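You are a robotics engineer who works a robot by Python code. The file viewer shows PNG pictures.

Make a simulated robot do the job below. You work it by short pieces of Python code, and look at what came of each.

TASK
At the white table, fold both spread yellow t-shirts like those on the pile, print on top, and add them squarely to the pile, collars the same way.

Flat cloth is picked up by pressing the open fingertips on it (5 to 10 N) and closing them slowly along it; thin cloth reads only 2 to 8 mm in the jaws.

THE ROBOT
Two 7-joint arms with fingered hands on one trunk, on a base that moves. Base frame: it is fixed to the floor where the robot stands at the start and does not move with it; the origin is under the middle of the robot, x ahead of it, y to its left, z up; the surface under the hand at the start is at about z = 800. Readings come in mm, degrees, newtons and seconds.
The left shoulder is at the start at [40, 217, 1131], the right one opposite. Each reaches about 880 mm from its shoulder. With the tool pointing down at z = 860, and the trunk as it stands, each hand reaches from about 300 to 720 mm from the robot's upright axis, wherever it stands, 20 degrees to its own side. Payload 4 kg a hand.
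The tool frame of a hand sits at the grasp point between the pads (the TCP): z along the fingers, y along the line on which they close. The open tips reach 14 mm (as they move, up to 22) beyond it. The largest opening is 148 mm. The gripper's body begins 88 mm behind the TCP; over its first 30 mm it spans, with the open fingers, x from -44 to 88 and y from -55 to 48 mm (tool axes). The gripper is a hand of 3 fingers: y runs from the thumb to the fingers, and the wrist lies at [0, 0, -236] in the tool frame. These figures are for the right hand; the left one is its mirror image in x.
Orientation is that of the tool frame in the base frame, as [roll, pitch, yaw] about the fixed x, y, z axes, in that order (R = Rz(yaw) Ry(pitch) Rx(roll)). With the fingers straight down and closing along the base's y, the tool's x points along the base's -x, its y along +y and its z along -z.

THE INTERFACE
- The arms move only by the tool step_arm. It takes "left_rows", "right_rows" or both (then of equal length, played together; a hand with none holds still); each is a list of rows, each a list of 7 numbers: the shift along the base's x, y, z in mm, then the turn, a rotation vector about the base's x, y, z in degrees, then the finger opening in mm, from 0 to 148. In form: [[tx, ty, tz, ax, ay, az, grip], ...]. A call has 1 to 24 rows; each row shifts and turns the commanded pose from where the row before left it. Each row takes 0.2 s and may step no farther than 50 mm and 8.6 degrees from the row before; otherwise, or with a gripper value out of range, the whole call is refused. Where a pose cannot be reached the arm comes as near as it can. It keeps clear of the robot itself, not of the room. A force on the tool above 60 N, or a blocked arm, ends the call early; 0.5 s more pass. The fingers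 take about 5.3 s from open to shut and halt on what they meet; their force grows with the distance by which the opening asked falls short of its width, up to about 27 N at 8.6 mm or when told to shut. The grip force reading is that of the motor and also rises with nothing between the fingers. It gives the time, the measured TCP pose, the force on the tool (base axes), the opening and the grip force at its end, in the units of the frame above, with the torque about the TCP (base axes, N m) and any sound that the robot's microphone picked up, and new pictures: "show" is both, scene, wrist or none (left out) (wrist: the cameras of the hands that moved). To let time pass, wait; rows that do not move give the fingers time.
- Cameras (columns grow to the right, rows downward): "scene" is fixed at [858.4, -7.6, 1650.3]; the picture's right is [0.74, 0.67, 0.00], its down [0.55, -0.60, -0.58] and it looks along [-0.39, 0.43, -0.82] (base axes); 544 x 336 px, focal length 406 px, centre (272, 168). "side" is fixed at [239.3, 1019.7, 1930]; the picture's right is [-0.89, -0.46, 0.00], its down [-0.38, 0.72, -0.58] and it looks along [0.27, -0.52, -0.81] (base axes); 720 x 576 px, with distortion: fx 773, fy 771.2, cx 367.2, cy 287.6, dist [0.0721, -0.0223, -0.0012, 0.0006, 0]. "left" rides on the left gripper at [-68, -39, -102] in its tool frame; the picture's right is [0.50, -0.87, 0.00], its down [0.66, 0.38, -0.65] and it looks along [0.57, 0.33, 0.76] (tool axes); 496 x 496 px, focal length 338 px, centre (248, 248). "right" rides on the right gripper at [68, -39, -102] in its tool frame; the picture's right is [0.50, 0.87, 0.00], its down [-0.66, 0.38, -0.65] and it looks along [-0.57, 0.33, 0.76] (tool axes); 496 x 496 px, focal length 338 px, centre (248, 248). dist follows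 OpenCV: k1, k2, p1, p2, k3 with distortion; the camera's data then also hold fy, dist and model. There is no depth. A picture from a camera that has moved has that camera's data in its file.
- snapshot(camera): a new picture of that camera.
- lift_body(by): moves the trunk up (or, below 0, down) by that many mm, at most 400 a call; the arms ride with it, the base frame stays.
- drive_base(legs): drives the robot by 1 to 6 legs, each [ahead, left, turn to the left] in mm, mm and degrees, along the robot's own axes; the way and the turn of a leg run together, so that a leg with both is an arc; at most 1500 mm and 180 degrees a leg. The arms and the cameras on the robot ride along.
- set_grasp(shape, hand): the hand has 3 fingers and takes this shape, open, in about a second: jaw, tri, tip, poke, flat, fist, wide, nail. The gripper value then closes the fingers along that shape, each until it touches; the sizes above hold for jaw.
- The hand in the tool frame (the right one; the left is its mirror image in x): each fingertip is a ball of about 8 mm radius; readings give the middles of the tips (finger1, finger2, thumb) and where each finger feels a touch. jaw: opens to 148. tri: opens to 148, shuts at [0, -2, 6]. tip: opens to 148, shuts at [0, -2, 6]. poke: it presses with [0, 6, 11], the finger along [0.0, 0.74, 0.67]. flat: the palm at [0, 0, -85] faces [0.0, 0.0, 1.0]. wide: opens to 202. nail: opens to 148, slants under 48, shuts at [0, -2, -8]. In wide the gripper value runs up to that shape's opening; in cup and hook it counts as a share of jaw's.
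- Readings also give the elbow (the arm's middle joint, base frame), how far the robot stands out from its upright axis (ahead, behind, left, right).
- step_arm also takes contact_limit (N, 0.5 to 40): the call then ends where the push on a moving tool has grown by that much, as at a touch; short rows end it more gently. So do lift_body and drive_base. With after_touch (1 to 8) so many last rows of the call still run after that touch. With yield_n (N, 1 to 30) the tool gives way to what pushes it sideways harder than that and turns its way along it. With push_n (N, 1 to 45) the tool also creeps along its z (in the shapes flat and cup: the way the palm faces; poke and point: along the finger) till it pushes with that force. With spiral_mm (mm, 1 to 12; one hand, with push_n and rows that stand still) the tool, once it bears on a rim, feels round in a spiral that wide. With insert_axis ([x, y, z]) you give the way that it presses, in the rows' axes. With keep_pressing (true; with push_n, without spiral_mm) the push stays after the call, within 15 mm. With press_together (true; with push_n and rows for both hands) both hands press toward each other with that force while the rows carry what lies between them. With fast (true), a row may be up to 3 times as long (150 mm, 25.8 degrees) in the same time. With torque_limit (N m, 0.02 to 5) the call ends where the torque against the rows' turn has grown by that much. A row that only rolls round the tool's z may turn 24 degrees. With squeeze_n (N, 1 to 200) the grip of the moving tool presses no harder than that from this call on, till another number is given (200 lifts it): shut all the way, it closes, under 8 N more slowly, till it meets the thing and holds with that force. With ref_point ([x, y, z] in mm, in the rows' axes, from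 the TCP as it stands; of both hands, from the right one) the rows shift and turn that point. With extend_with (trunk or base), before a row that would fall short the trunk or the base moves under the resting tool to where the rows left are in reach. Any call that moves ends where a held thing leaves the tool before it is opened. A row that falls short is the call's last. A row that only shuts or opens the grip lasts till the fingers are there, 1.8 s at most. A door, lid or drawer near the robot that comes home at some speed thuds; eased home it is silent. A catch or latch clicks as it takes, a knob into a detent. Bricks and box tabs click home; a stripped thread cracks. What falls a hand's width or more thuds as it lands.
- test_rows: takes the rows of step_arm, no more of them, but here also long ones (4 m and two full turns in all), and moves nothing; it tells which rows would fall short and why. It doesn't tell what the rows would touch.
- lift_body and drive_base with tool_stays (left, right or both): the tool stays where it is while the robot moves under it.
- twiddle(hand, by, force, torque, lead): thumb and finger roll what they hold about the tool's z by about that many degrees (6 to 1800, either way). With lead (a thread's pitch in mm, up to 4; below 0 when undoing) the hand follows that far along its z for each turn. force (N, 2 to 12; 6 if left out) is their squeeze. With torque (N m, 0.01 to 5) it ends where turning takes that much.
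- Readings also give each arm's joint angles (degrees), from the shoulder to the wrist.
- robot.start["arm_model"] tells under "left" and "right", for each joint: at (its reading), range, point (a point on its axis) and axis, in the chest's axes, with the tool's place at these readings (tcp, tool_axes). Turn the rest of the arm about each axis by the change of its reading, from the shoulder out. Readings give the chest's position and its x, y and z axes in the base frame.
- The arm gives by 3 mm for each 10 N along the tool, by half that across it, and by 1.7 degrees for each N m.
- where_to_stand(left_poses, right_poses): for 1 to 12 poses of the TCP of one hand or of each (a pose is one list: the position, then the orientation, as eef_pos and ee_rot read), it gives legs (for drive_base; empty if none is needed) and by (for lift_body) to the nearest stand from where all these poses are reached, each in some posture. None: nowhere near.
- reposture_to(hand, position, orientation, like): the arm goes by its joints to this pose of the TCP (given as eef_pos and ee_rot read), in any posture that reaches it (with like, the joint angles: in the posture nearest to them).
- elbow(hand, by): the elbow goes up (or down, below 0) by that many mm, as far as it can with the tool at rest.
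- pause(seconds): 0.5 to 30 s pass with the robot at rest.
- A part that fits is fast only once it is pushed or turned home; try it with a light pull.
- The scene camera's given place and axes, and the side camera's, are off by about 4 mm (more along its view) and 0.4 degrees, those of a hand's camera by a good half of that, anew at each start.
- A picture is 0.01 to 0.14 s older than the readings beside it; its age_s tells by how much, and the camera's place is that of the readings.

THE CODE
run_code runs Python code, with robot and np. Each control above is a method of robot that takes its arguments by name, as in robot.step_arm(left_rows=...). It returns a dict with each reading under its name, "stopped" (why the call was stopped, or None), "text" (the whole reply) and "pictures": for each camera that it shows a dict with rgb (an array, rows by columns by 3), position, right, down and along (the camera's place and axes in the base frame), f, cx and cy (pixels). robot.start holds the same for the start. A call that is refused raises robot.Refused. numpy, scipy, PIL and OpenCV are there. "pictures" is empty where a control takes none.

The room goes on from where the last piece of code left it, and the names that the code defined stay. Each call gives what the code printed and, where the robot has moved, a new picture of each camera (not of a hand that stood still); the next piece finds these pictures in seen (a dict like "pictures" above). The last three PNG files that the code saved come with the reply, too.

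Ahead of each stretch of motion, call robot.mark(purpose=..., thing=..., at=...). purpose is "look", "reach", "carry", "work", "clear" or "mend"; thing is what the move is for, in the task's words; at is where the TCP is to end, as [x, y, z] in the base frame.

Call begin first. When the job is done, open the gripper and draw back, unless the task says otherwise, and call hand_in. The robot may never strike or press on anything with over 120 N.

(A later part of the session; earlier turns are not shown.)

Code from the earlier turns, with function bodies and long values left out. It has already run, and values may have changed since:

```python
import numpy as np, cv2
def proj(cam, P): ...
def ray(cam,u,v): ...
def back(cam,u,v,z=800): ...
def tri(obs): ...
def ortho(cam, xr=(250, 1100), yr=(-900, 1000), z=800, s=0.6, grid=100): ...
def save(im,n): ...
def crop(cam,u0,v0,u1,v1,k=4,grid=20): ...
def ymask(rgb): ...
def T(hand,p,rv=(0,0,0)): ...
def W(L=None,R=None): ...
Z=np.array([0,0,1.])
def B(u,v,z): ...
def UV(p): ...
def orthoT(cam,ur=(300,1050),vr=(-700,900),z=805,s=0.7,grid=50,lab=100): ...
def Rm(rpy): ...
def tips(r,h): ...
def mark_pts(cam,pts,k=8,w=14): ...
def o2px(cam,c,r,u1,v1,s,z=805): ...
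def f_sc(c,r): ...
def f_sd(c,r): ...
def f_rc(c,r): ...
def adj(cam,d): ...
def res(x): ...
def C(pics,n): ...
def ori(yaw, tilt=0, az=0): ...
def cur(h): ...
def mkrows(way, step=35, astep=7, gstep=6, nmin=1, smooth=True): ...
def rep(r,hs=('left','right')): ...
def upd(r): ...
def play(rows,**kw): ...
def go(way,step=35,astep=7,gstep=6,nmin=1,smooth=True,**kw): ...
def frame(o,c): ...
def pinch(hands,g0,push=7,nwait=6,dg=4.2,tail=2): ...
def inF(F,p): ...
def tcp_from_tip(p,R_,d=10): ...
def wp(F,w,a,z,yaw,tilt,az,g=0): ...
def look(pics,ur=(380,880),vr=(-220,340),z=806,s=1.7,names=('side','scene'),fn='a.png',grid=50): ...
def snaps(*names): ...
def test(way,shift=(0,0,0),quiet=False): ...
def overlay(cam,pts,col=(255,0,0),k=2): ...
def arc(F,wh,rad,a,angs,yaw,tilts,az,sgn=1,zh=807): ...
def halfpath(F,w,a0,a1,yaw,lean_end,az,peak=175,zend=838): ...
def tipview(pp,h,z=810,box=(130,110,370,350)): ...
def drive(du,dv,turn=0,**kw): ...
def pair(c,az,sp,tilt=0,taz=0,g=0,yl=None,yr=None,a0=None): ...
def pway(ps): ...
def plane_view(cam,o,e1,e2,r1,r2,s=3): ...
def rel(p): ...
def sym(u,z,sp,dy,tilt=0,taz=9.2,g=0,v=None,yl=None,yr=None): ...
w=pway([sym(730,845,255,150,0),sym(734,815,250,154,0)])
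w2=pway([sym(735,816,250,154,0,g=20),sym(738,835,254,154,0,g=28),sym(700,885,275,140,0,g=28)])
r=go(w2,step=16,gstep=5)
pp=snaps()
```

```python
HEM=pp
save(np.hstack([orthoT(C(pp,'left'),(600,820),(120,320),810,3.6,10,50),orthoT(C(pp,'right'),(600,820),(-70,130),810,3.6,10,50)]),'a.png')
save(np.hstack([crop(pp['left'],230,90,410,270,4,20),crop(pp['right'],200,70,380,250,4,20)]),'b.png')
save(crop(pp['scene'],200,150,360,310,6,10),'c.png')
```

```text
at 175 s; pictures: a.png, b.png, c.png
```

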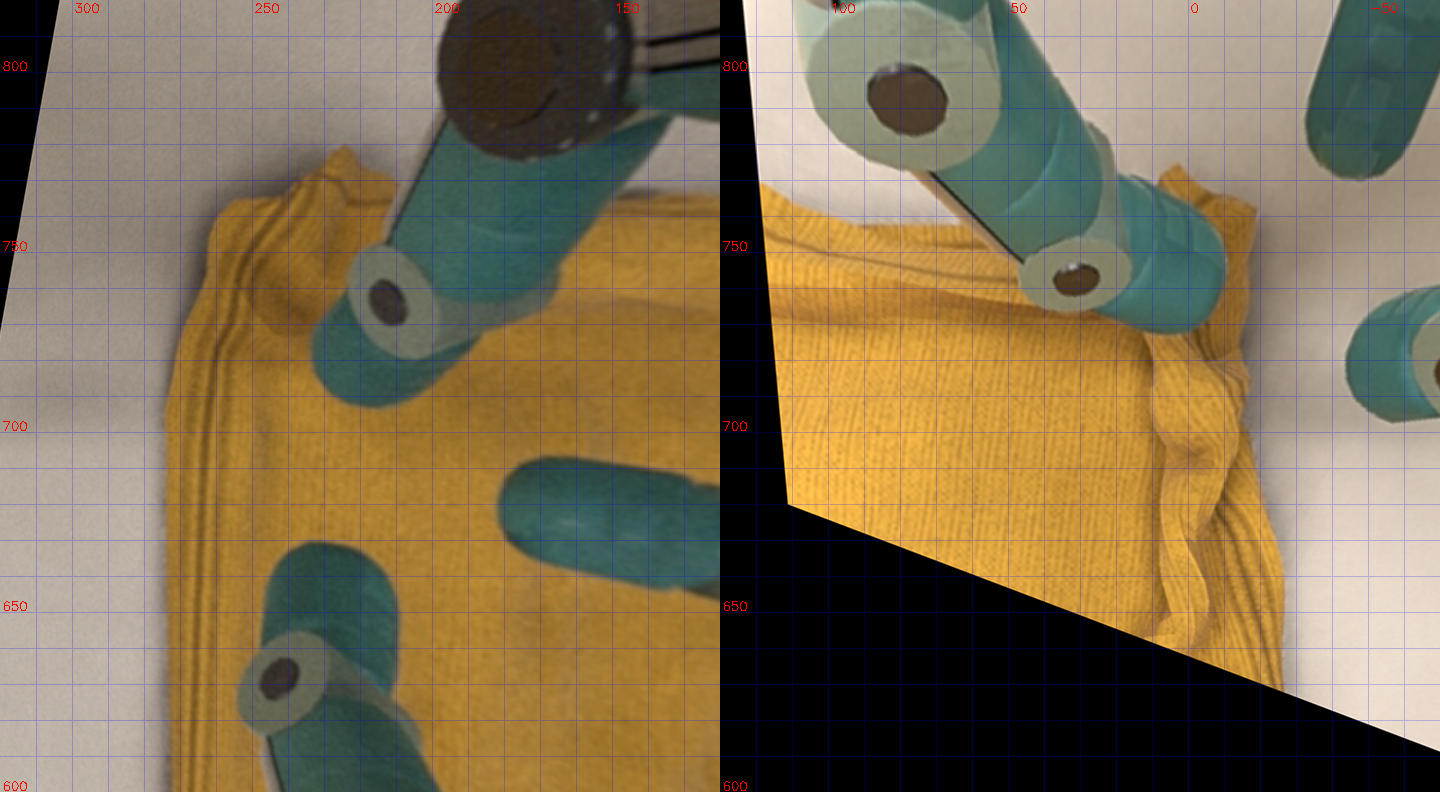

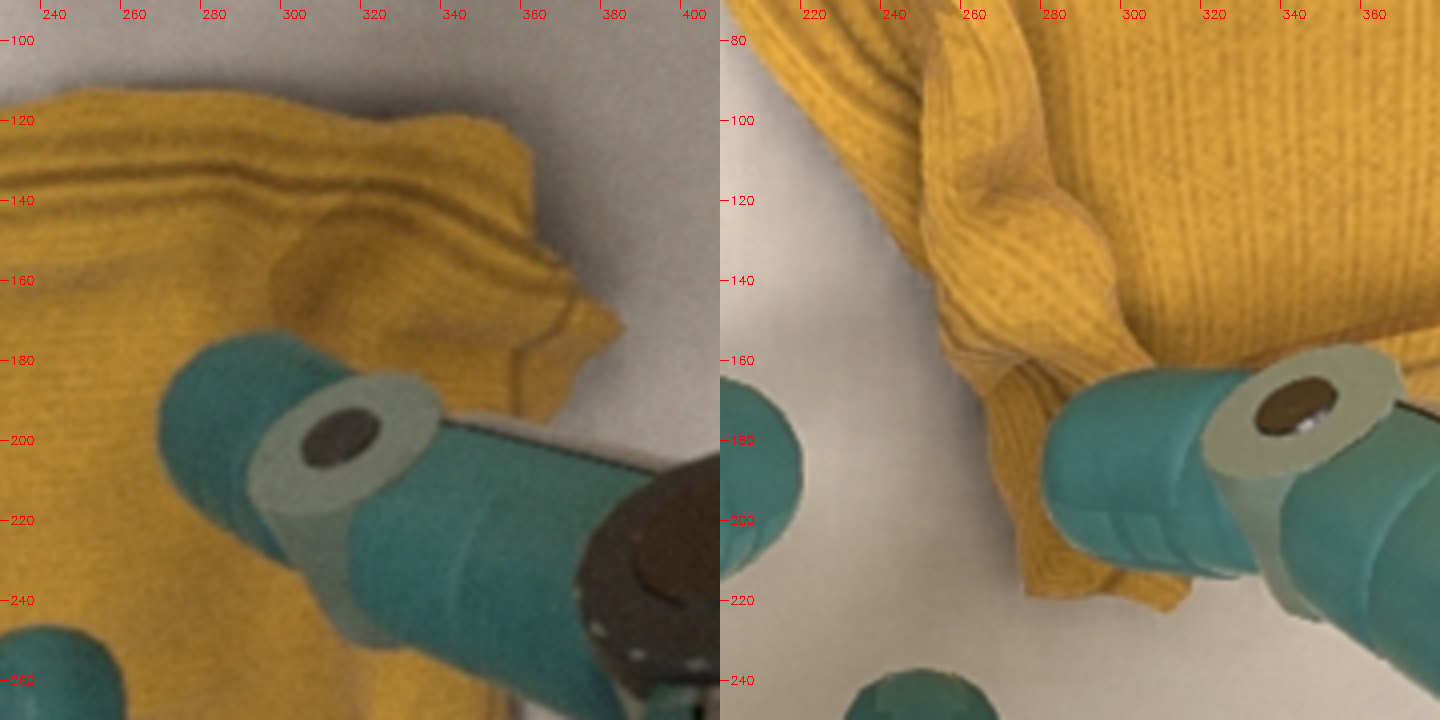

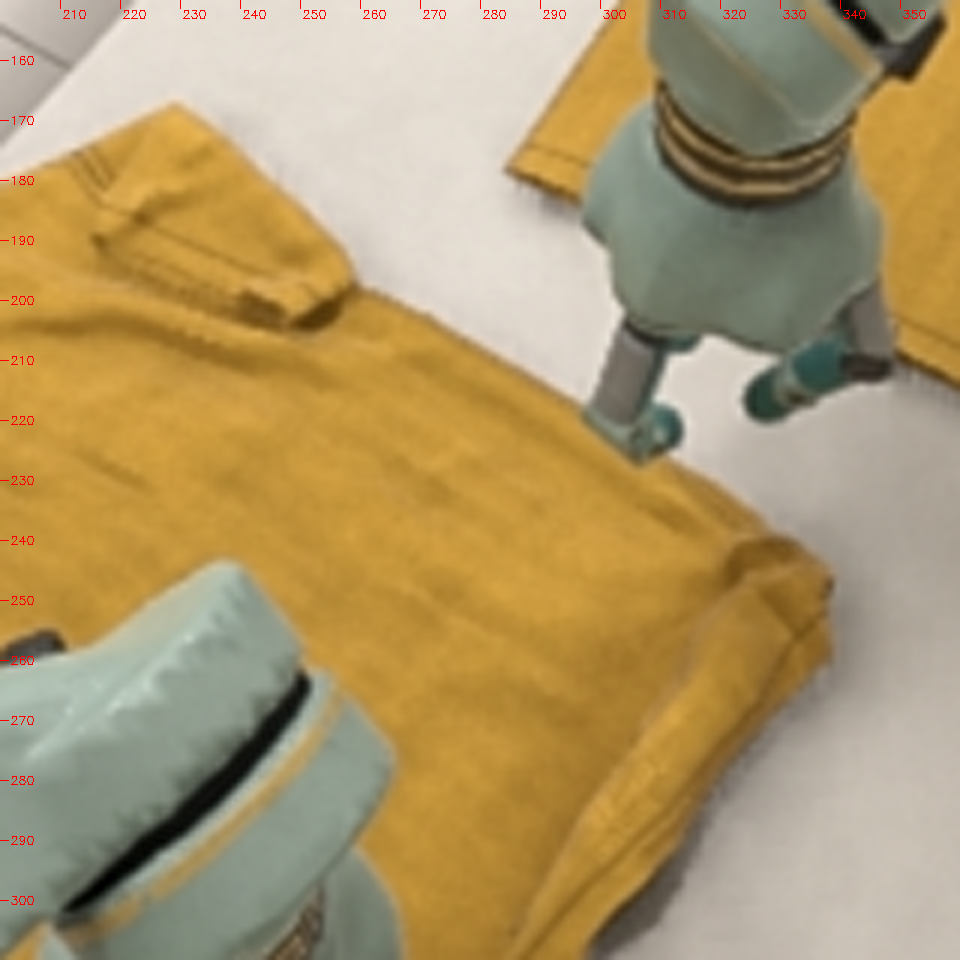

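```python
yL,yR=69,112
sL,sR=B(464,245,0),B(455,-66,0)
way={'left':[(B(580,255,900),ori(95),28),(sL+868*Z,ori(yL),27)],'right':[(B(570,-45,905),ori(35),28),(sR+868*Z,ori(yR),28)]}
full={'left':way['left']+[(sL+815*Z,ori(yL),27),(sL+B(-30,0,825),ori(yL),0),(B(434,200,955),ori(yL),0),(B(434,69,845),ori(yL),0)],
      'right':way['right']+[(sR+815*Z,ori(yR),27),(sR+B(-30,0,825),ori(yR),0),(B(425,-66,900),ori(yR),0),(B(500,-90,900),ori(yR),0)]}
assert test(full)
robot.mark(purpose='reach',thing='yellow t-shirt: both sleeves',at=(sR+815*Z).tolist())
r=go(way,step=25,astep=8)
pp=snaps()
save(np.hstack([tipview(pp,'left',812,(90,40,420,370)),tipview(pp,'right',808,(90,40,420,370))]),'a.png')
look(pp,(300,820),(-200,400),z=808,s=1.4,fn='c.png')
```

```text
every row is in reach
t 179.4 stopped None base [87.7, 105.3, 9.4]
  left uvz [463.7 245.  869.1] rot [180.0, 0.1, -111.0] F [0.4, -0.1, 0.1] w 27.7 gf 0.1 elb [357.0, 572.0, 1201.0] q [105.0, 36.6, -114.6, 132.6, -116.0, 83.7, 39.0]
  right uvz [455.  -66.  868.7] rot [-180.0, 0.1, -67.6] F [1.1, 0.3, -0.3] w 27.5 gf 0.0 elb [486.0, -271.0, 1099.0] q [83.1, 42.3, -87.5, 135.3, 121.4, -112.4, -63.2]
at 179 s; pictures: scene, right, left, side, a.png, c.png
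```

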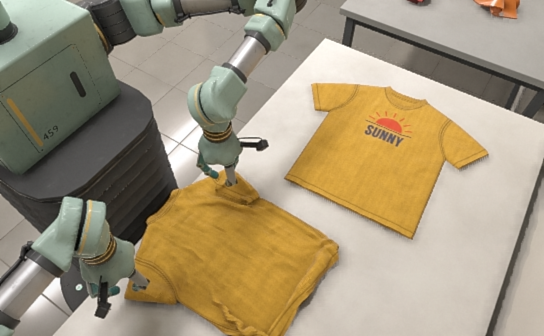

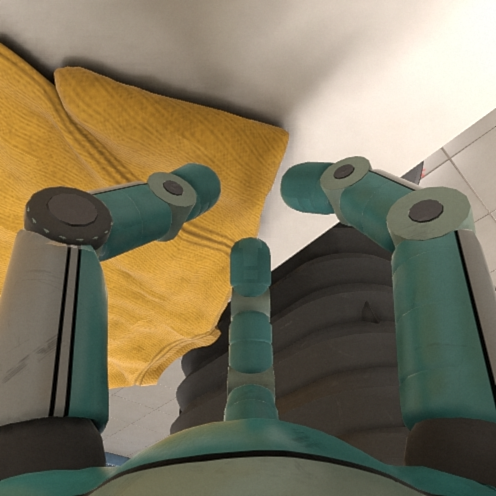

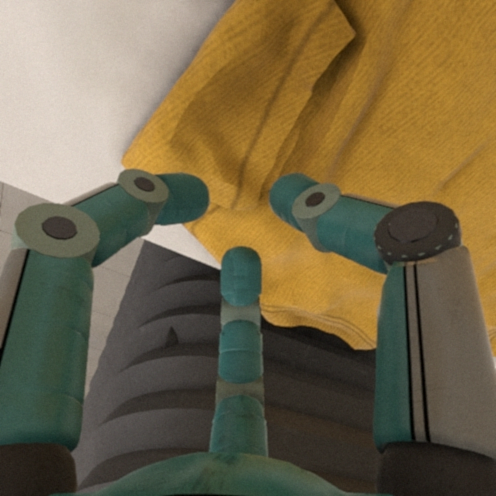

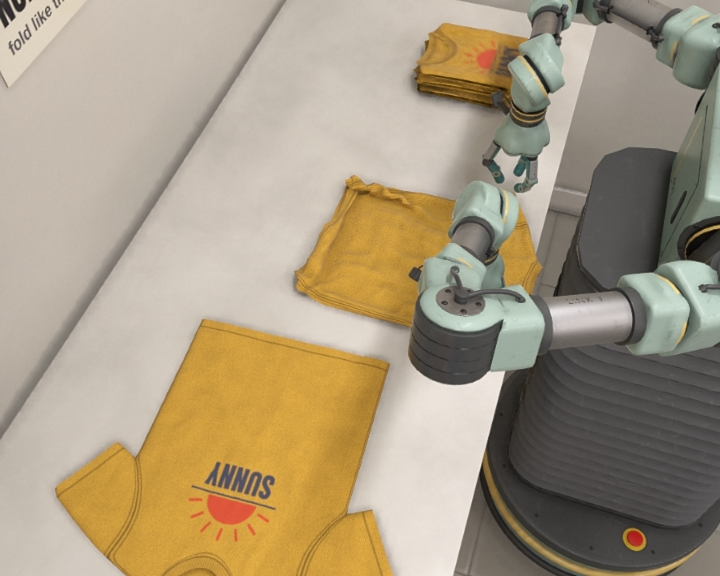

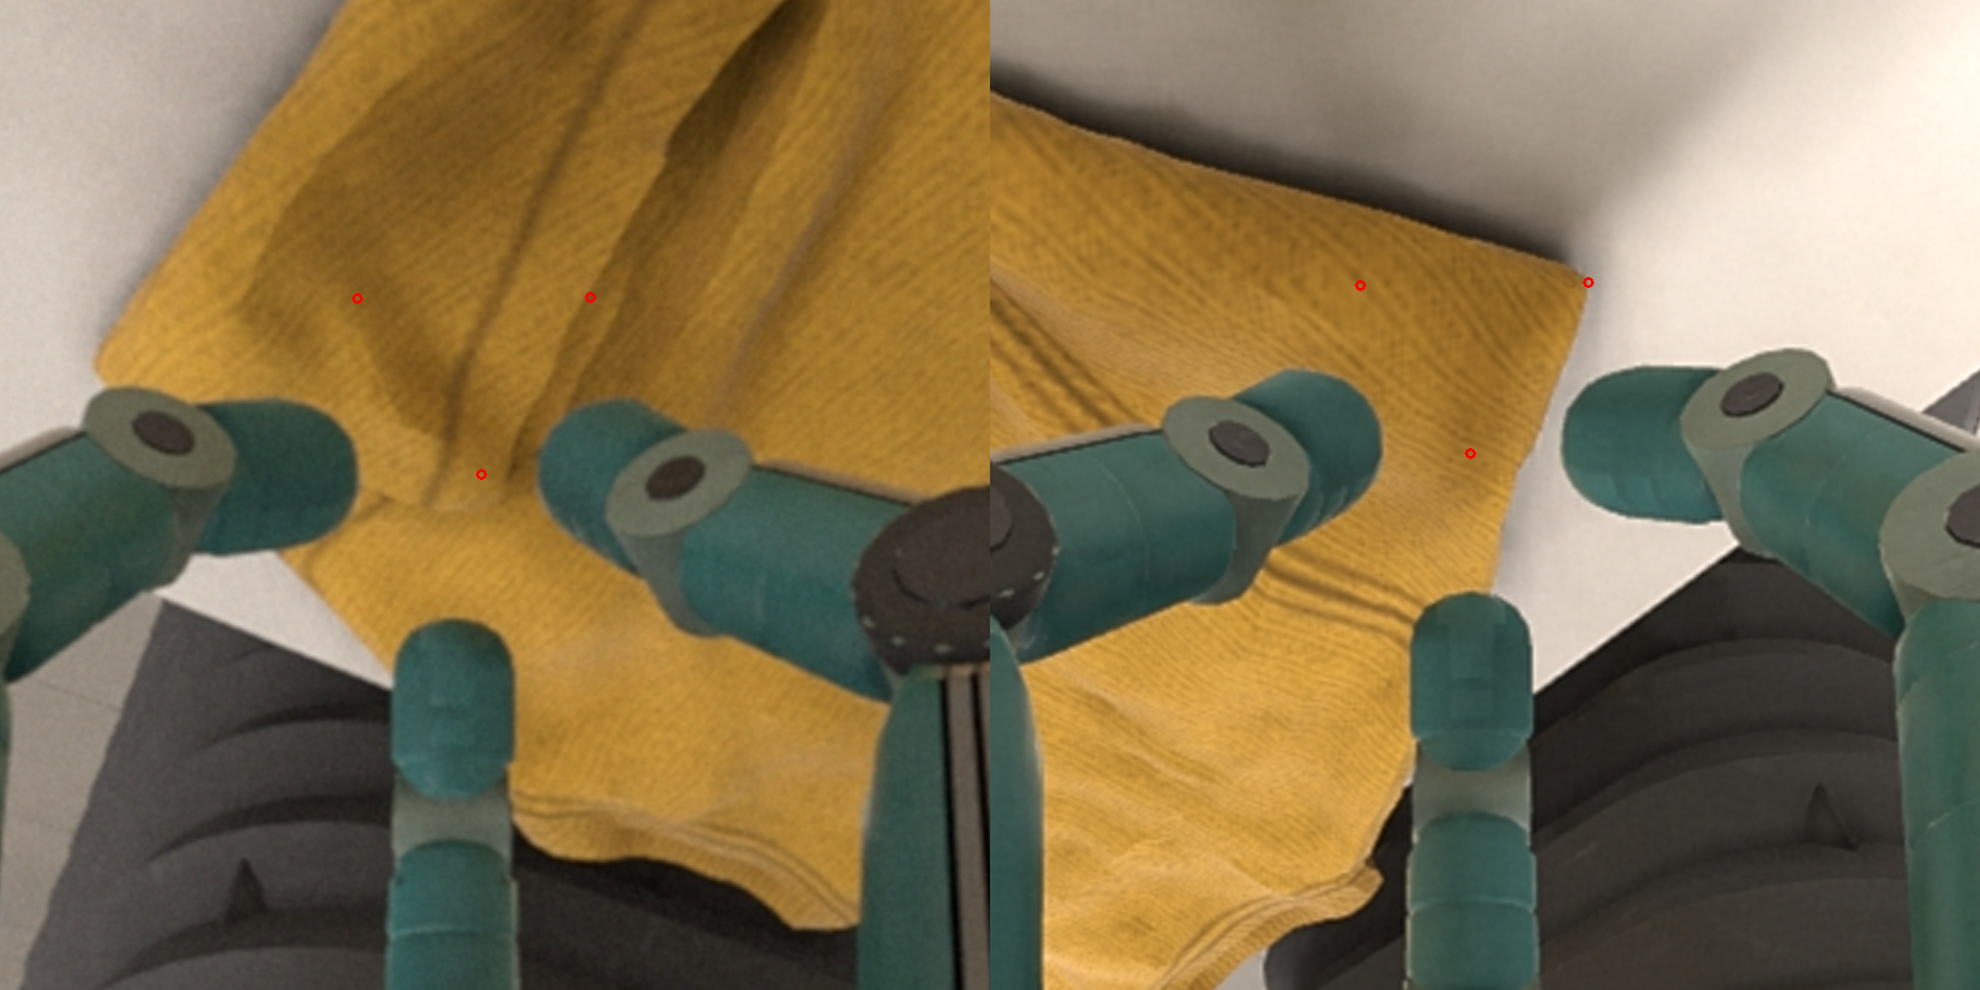

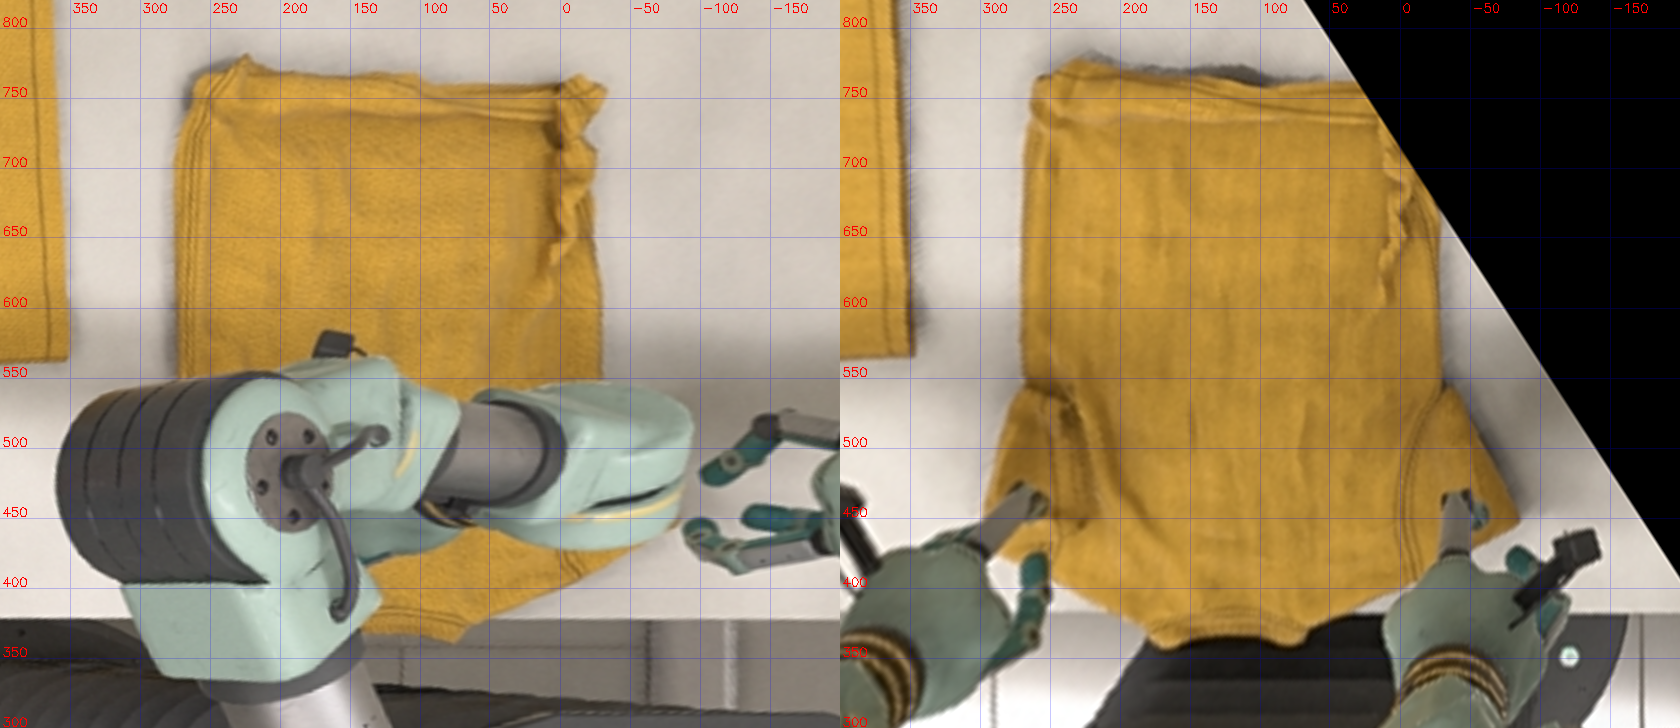

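```python
sL,sR=B(464,247,0),B(455,-65,0)
r=go({'left':[(sL+824*Z,ori(yL),27)],'right':[(sR+822*Z,ori(yR),28)]},step=14)
r=pinch(['left','right'],27.5,push=6,nwait=5,dg=4.58)
if min(r['left_width'],r['right_width'])>11.5:
    robot.mark(purpose='work',thing='yellow t-shirt: draw it to the edge and fold the sleeves in',at=B(425,120,835).tolist())
    w={'left':[(sL+B(-4,0,826),ori(yL),0),(sL+B(-36,0,830),ori(yL,2,9),0)],'right':[(sR+B(-4,0,826),ori(yR),0),(sR+B(-33,0,829),ori(yR,2,9),0)]}
    assert test(w); r=go(w,step=9)
pp=snaps(); look(pp,(300,820),(-200,400),z=808,s=1.4,fn='c.png')
```

```text
t 181.7 stopped None base [87.7, 105.3, 9.4]
  left uvz [465.1 246.6 823.2] rot [180.0, 0.1, -111.0] F [0.6, -0.2, 0.0] w 27.7 gf 0.0 elb [365.0, 570.0, 1167.0] q [99.0, 36.0, -117.5, 130.9, -122.7, 81.2, 41.2]
  right uvz [455.6 -65.5 821.3] rot [179.9, 0.1, -68.1] F [0.0, 0.5, 0.0] w 27.7 gf 0.1 elb [479.0, -271.0, 1060.0] q [75.5, 42.1, -88.7, 133.4, 112.4, -111.2, -65.1]
t 185.8 stopped None base [87.7, 105.3, 9.4]
  left uvz [465.6 245.9 815.6] rot [-179.8, 0.1, -111.0] F [0.9, 0.0, 5.5] w 13.4 gf 27.0 elb [366.0, 569.0, 1161.0] q [97.9, 35.8, -117.9, 130.4, -124.0, 80.7, 41.7]
  right uvz [456.  -64.7 815.2] rot [-179.9, 0.1, -68.1] F [-0.2, 0.6, 6.9] w 14.6 gf 27.1 elb [478.0, -271.0, 1055.0] q [74.4, 42.0, -88.8, 133.0, 111.0, -110.9, -65.6]
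every row is in reach
t 187.3 stopped None base [87.7, 105.3, 9.4]
  left uvz [427.  247.9 827.7] rot [177.9, -1.2, -111.0] F [0.3, 0.2, -0.2] w 13.4 gf 26.7 elb [362.0, 574.1, 1164.0] q [98.4, 36.7, -116.7, 136.8, -123.0, 83.0, 45.2]
  right uvz [421.8 -66.  826.3] rot [178.3, 0.1, -68.2] F [-0.1, 0.2, 0.5] w 14.6 gf 27.0 elb [481.0, -271.0, 1067.0] q [77.0, 42.1, -91.0, 139.1, 113.8, -110.8, -59.3]
at 187 s; pictures: scene, right, left, side, c.png
```

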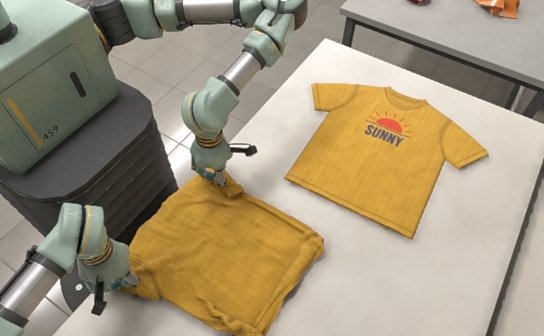

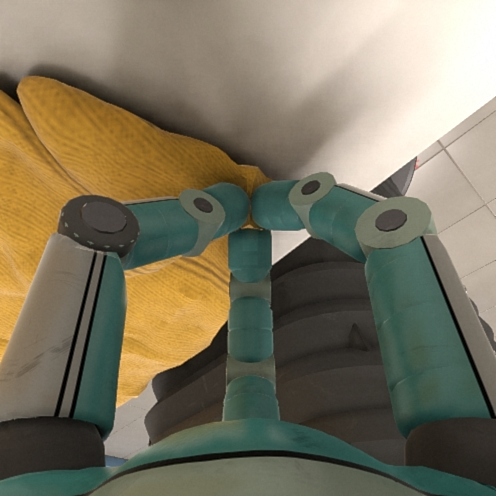

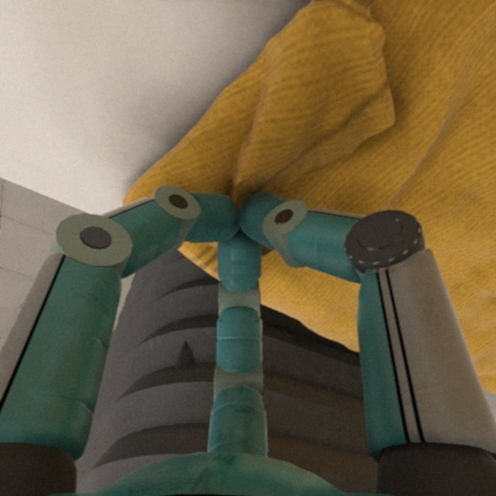

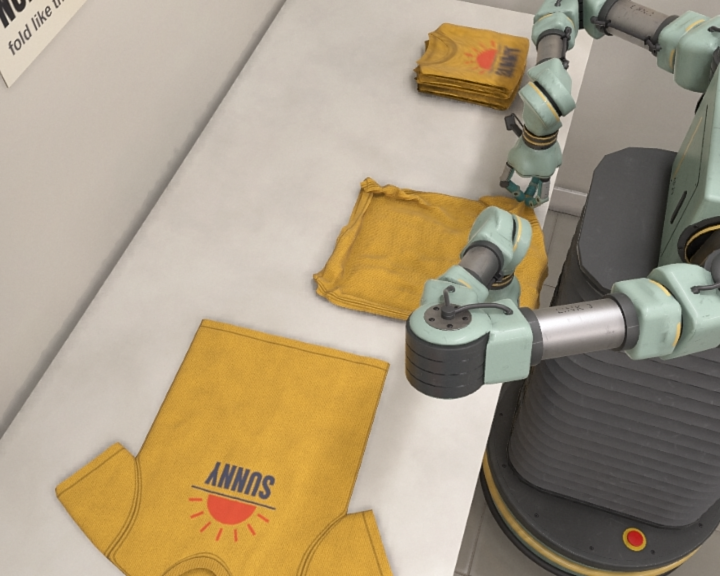

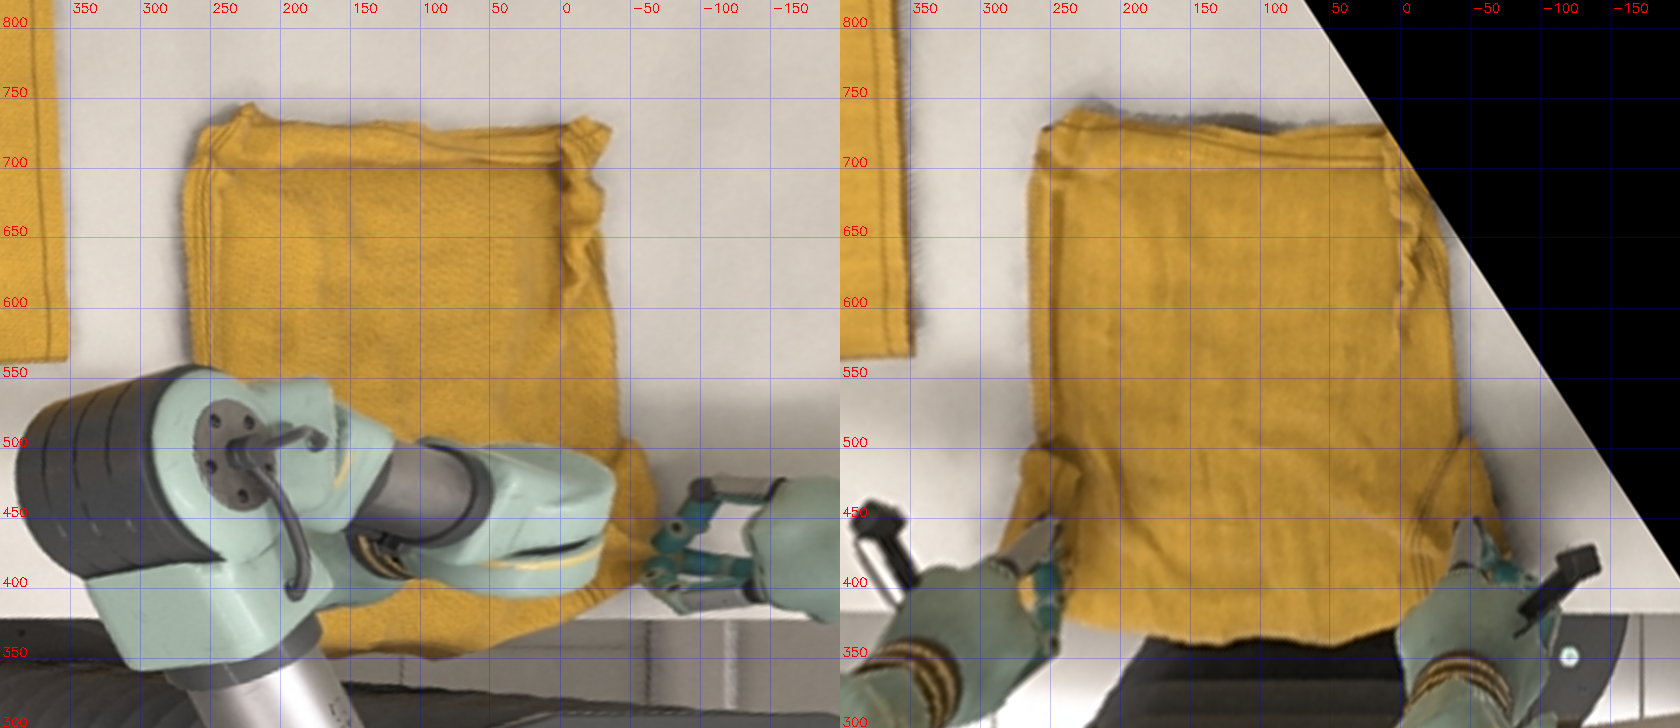

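```python
FT=lambda v,u,z: B(u,v,z)
R=[wp(FT,26-88*np.cos(np.radians(t)),425,807+88*np.sin(np.radians(t)),yR,3,9) for t in (35,65,95,125,150)]+[wp(FT,111,425,824,yR,3,9)]
assert test({'right':R})
r=go({'right':R},step=14)
pp=snaps(); look(pp,(300,820),(-200,400),z=808,s=1.4,fn='c.png')
```

```text
every row is in reach
t 192.7 stopped None base [87.7, 105.3, 9.4]
  right uvz [425.2 111.9 833.9] rot [176.9, 0.9, -67.8] F [0.2, 0.0, 0.1] w 14.6 gf 26.9 elb [525.0, -77.0, 1076.0] q [81.3, 10.8, -93.4, 121.2, 117.3, -107.9, -47.5]
at 193 s; pictures: scene, right, side, c.png
```

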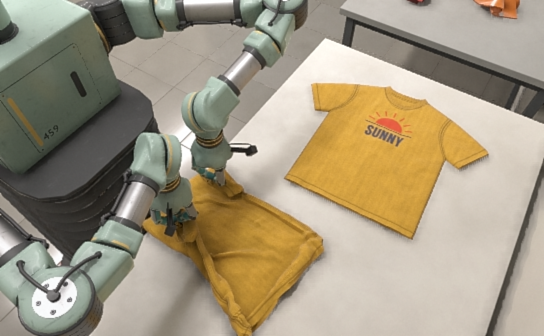

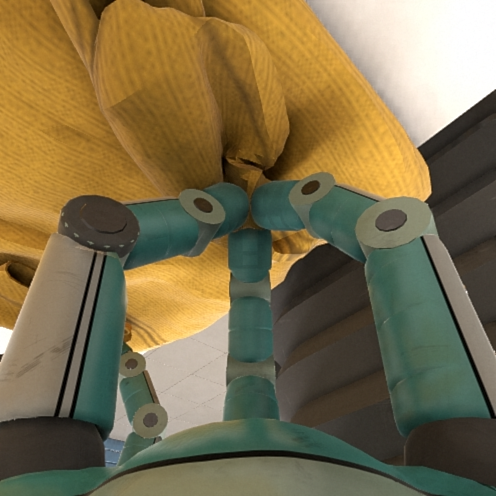

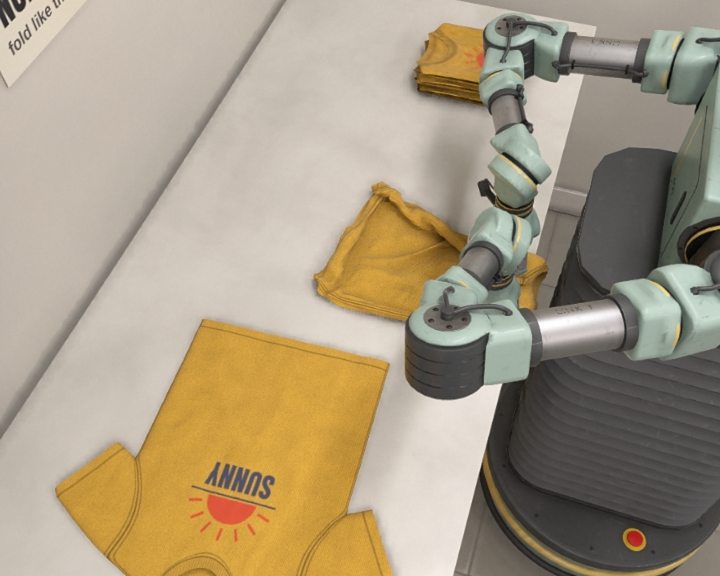

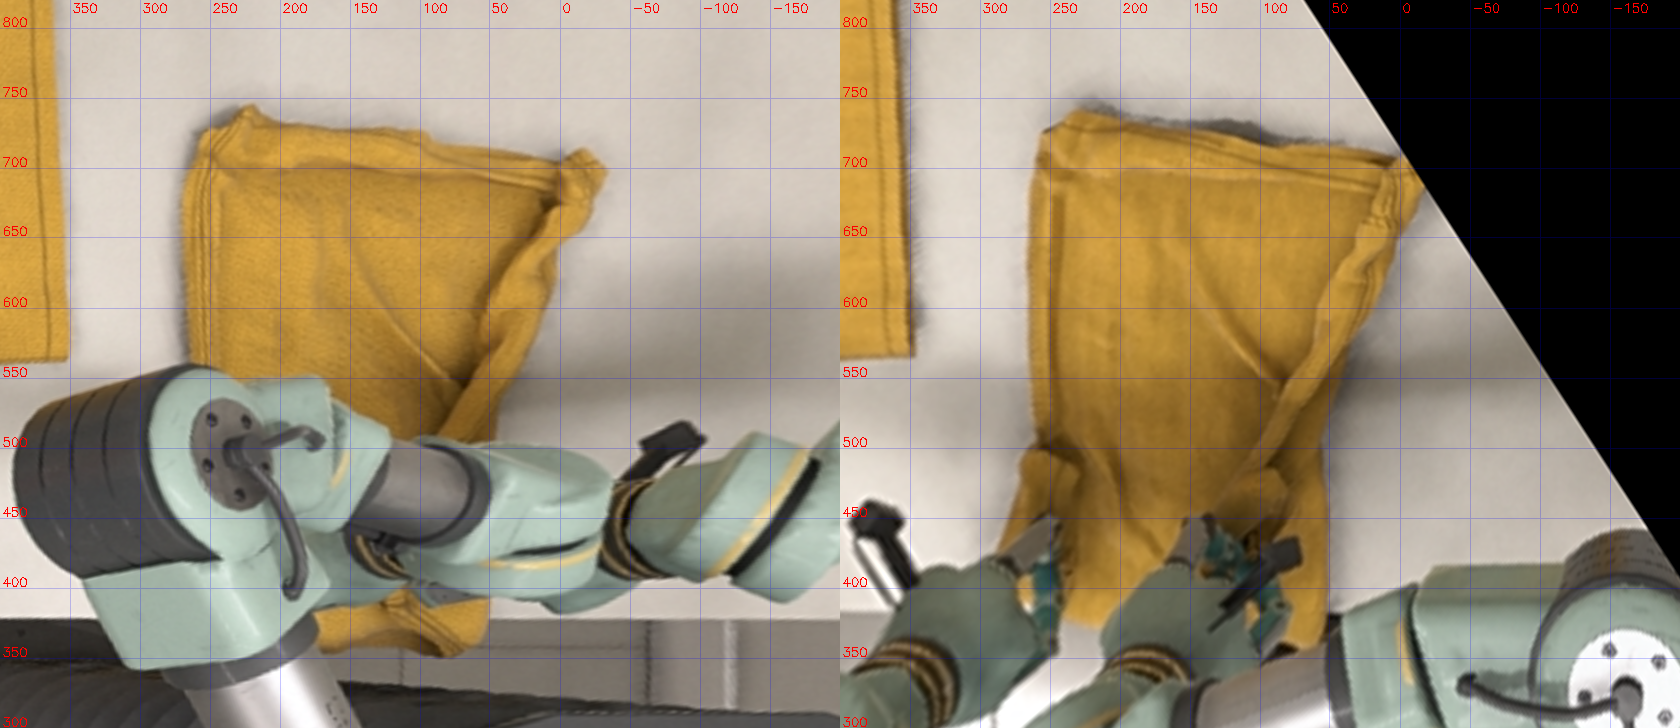

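```python
robot.mark(purpose='reach',thing='yellow t-shirt: right hem corner',at=B(690,0,815).tolist())
R=[wp(FT,111,425,825,yR,3,9,20),wp(FT,108,432,848,yR,2,9,28),wp(FT,50,540,885,yR-5,0,9,28),wp(FT,0,685,868,yR-13,0,9,28)]
assert test({'right':R})
r=go({'right':R},step=22,gstep=5)
pp=snaps(); look(pp,(300,800),(-100,350),z=808,s=1.8,fn='c.png')
```

```text
every row is in reach
t 197.2 stopped None base [87.7, 105.3, 9.4]
  right uvz [ 6.841e+02 -5.000e-01  8.781e+02] rot [179.8, 0.2, -80.9] F [-1.0, -0.1, -0.2] w 27.5 gf 0.0 elb [527.0, -132.0, 1101.0] q [84.1, 19.4, -82.3, 75.5, 121.4, -115.2, -85.8]
at 197 s; pictures: scene, right, side, c.png
```

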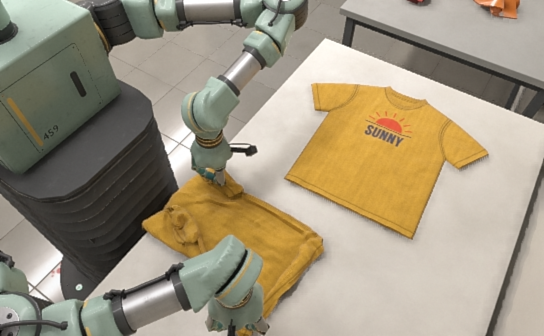

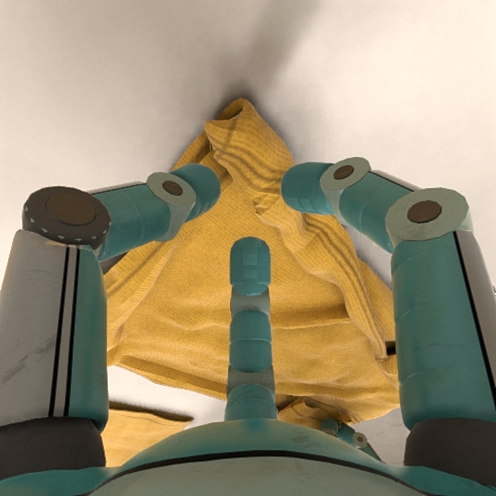

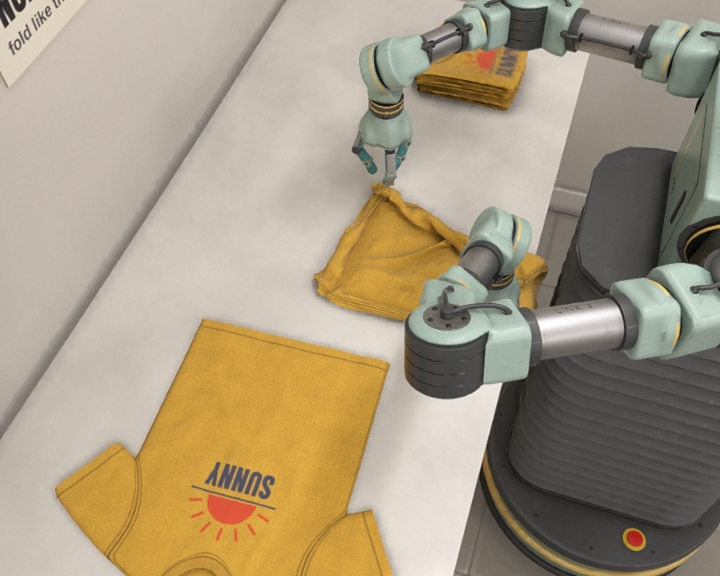

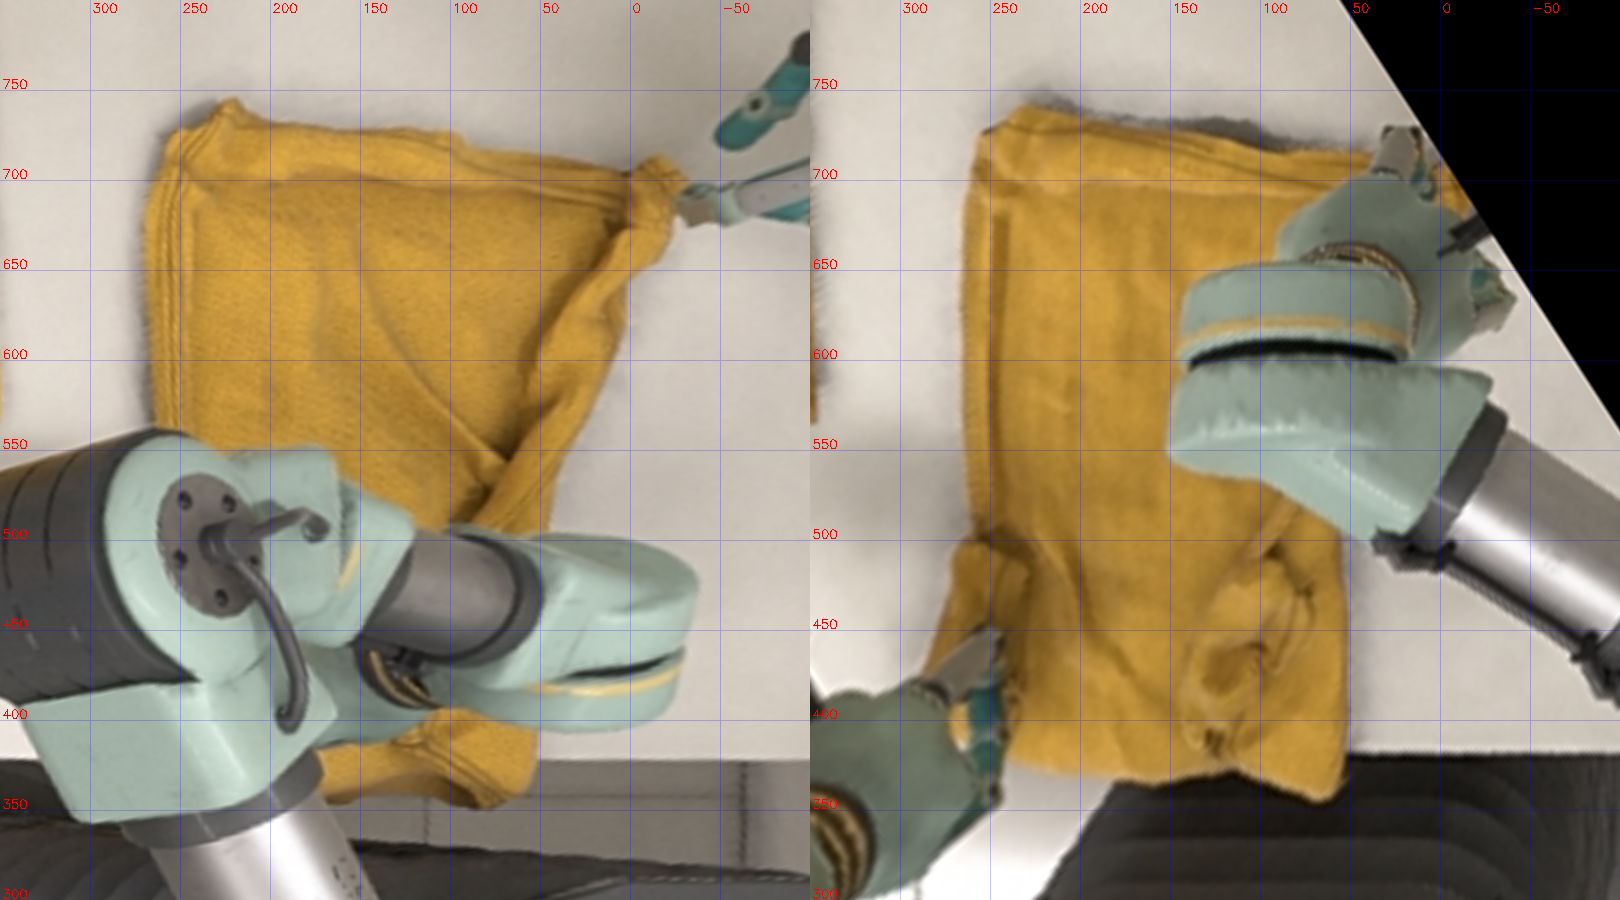

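```python
save(np.hstack([crop(pp['side'],480,230,570,330,8,10),crop(pp['scene'],130,160,250,260,8,10)]),'a.png')
save(crop(pp['left'],0,0,496,496,2,0),'b.png')
```

```text
at 197 s; pictures: a.png, b.png
```

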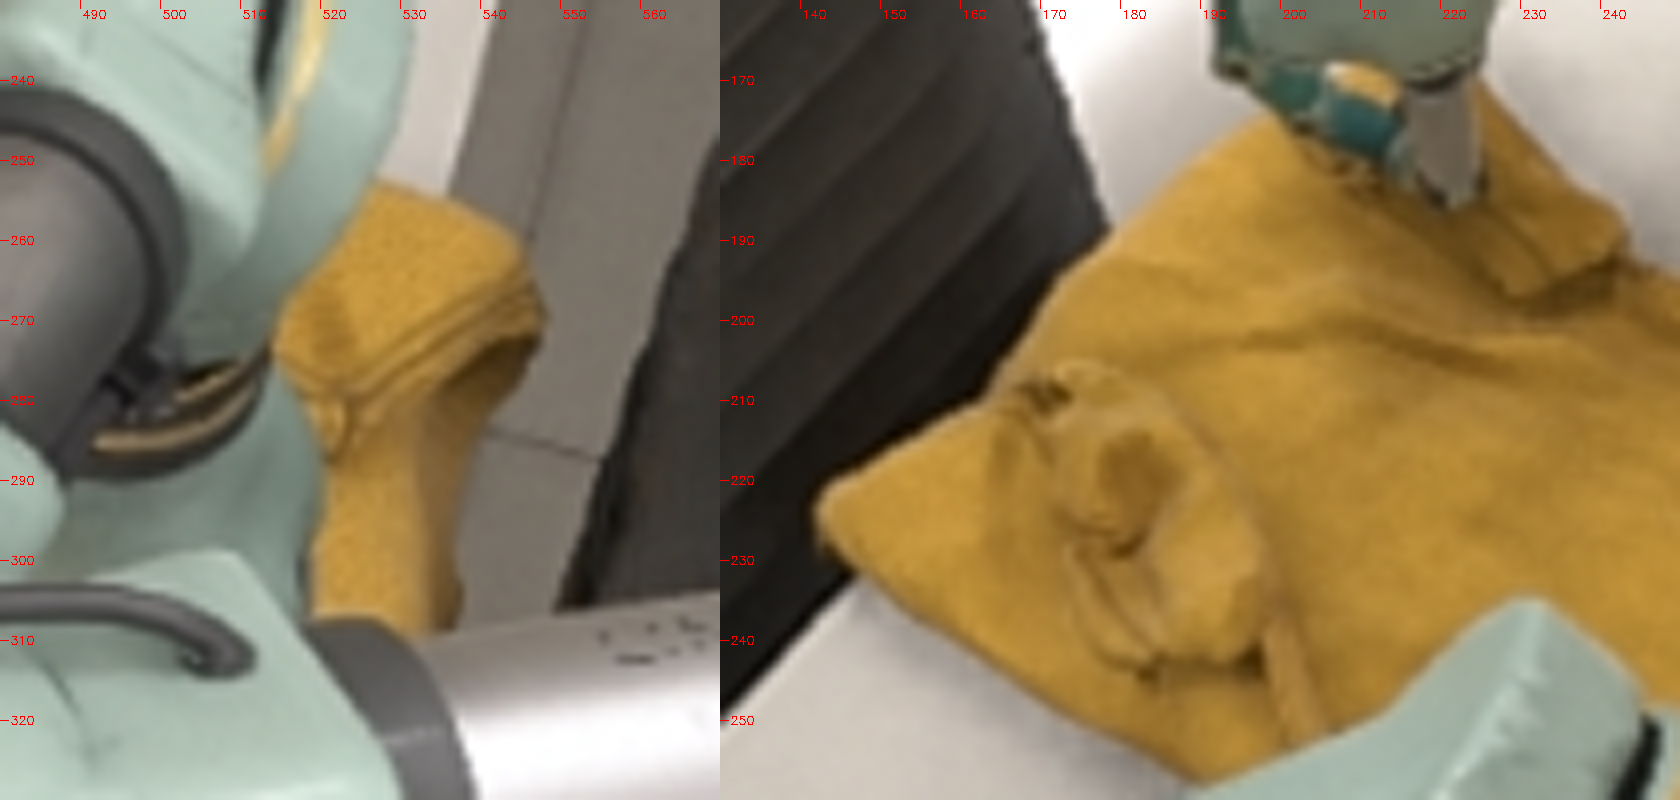

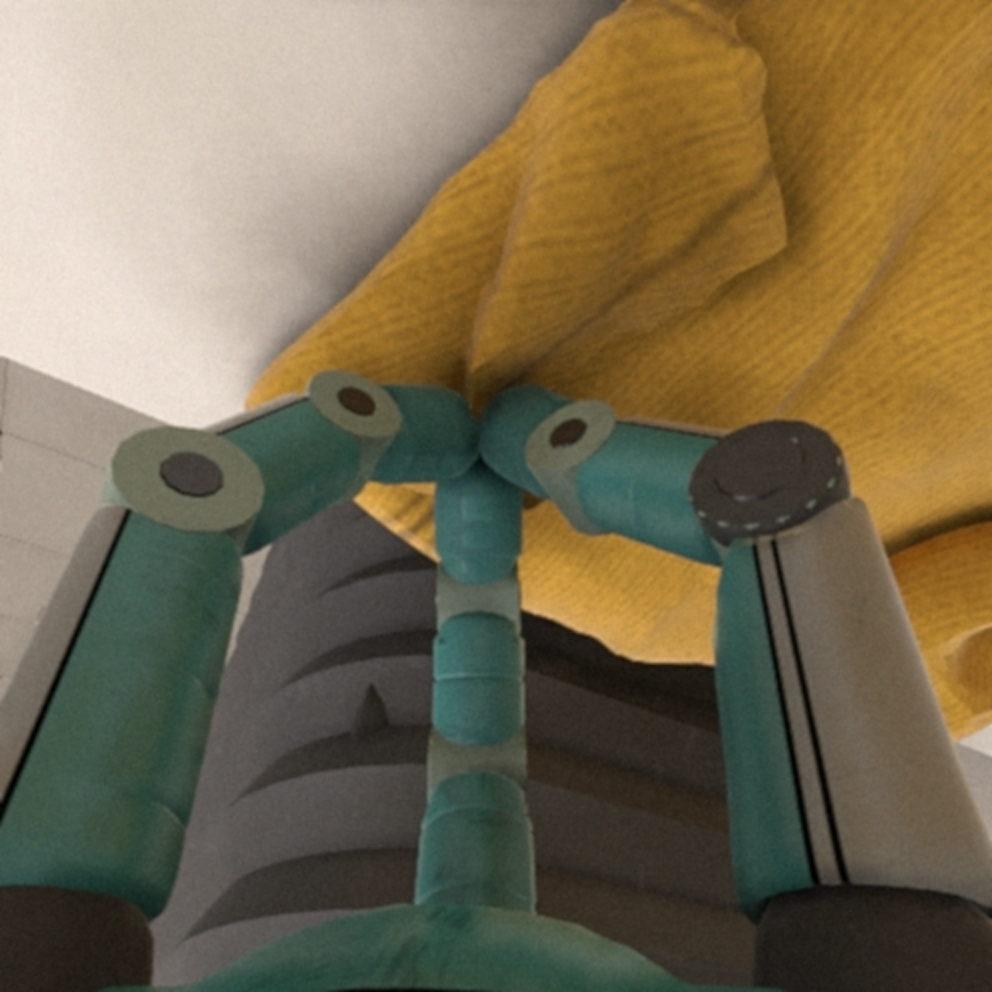

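```python
robot.mark(purpose='mend',thing='yellow t-shirt: re-lay the right side with both hands',at=B(445,85,820).tolist())
yL=69; yR=99
L=[(B(428,248,828),ori(yL,2,9),20),(B(430,244,850),ori(yL,2,9),27),(B(440,170,890),ori(yL),27),(B(448,92,885),ori(yL),27)]
assert test({'left':L})
r=go({'left':L},step=20,gstep=5)
pp=snaps()
save(np.hstack([orthoT(C(pp,'left'),(360,540),(10,190),820,4,10,50),orthoT(C(pp,'right'),(580,760),(-70,110),812,4,10,50)]),'a.png')
save(np.hstack([crop(pp['left'],90,30,400,340,2.6,20),crop(pp['right'],120,60,430,370,2.6,20)]),'b.png')
look(pp,(300,800),(-100,350),z=812,s=1.8,fn='c.png')
```

```text
every row is in reach
t 200.8 stopped None base [87.7, 105.3, 9.4]
  left uvz [448.4  91.  884.8] rot [179.9, -0.2, -111.0] F [0.3, 0.7, -0.2] w 27.0 gf 0.1 elb [438.0, 430.0, 1199.0] q [101.7, 11.2, -104.4, 122.2, -112.3, 87.6, 52.9]
at 201 s; pictures: scene, left, side, a.png, b.png, c.png
```

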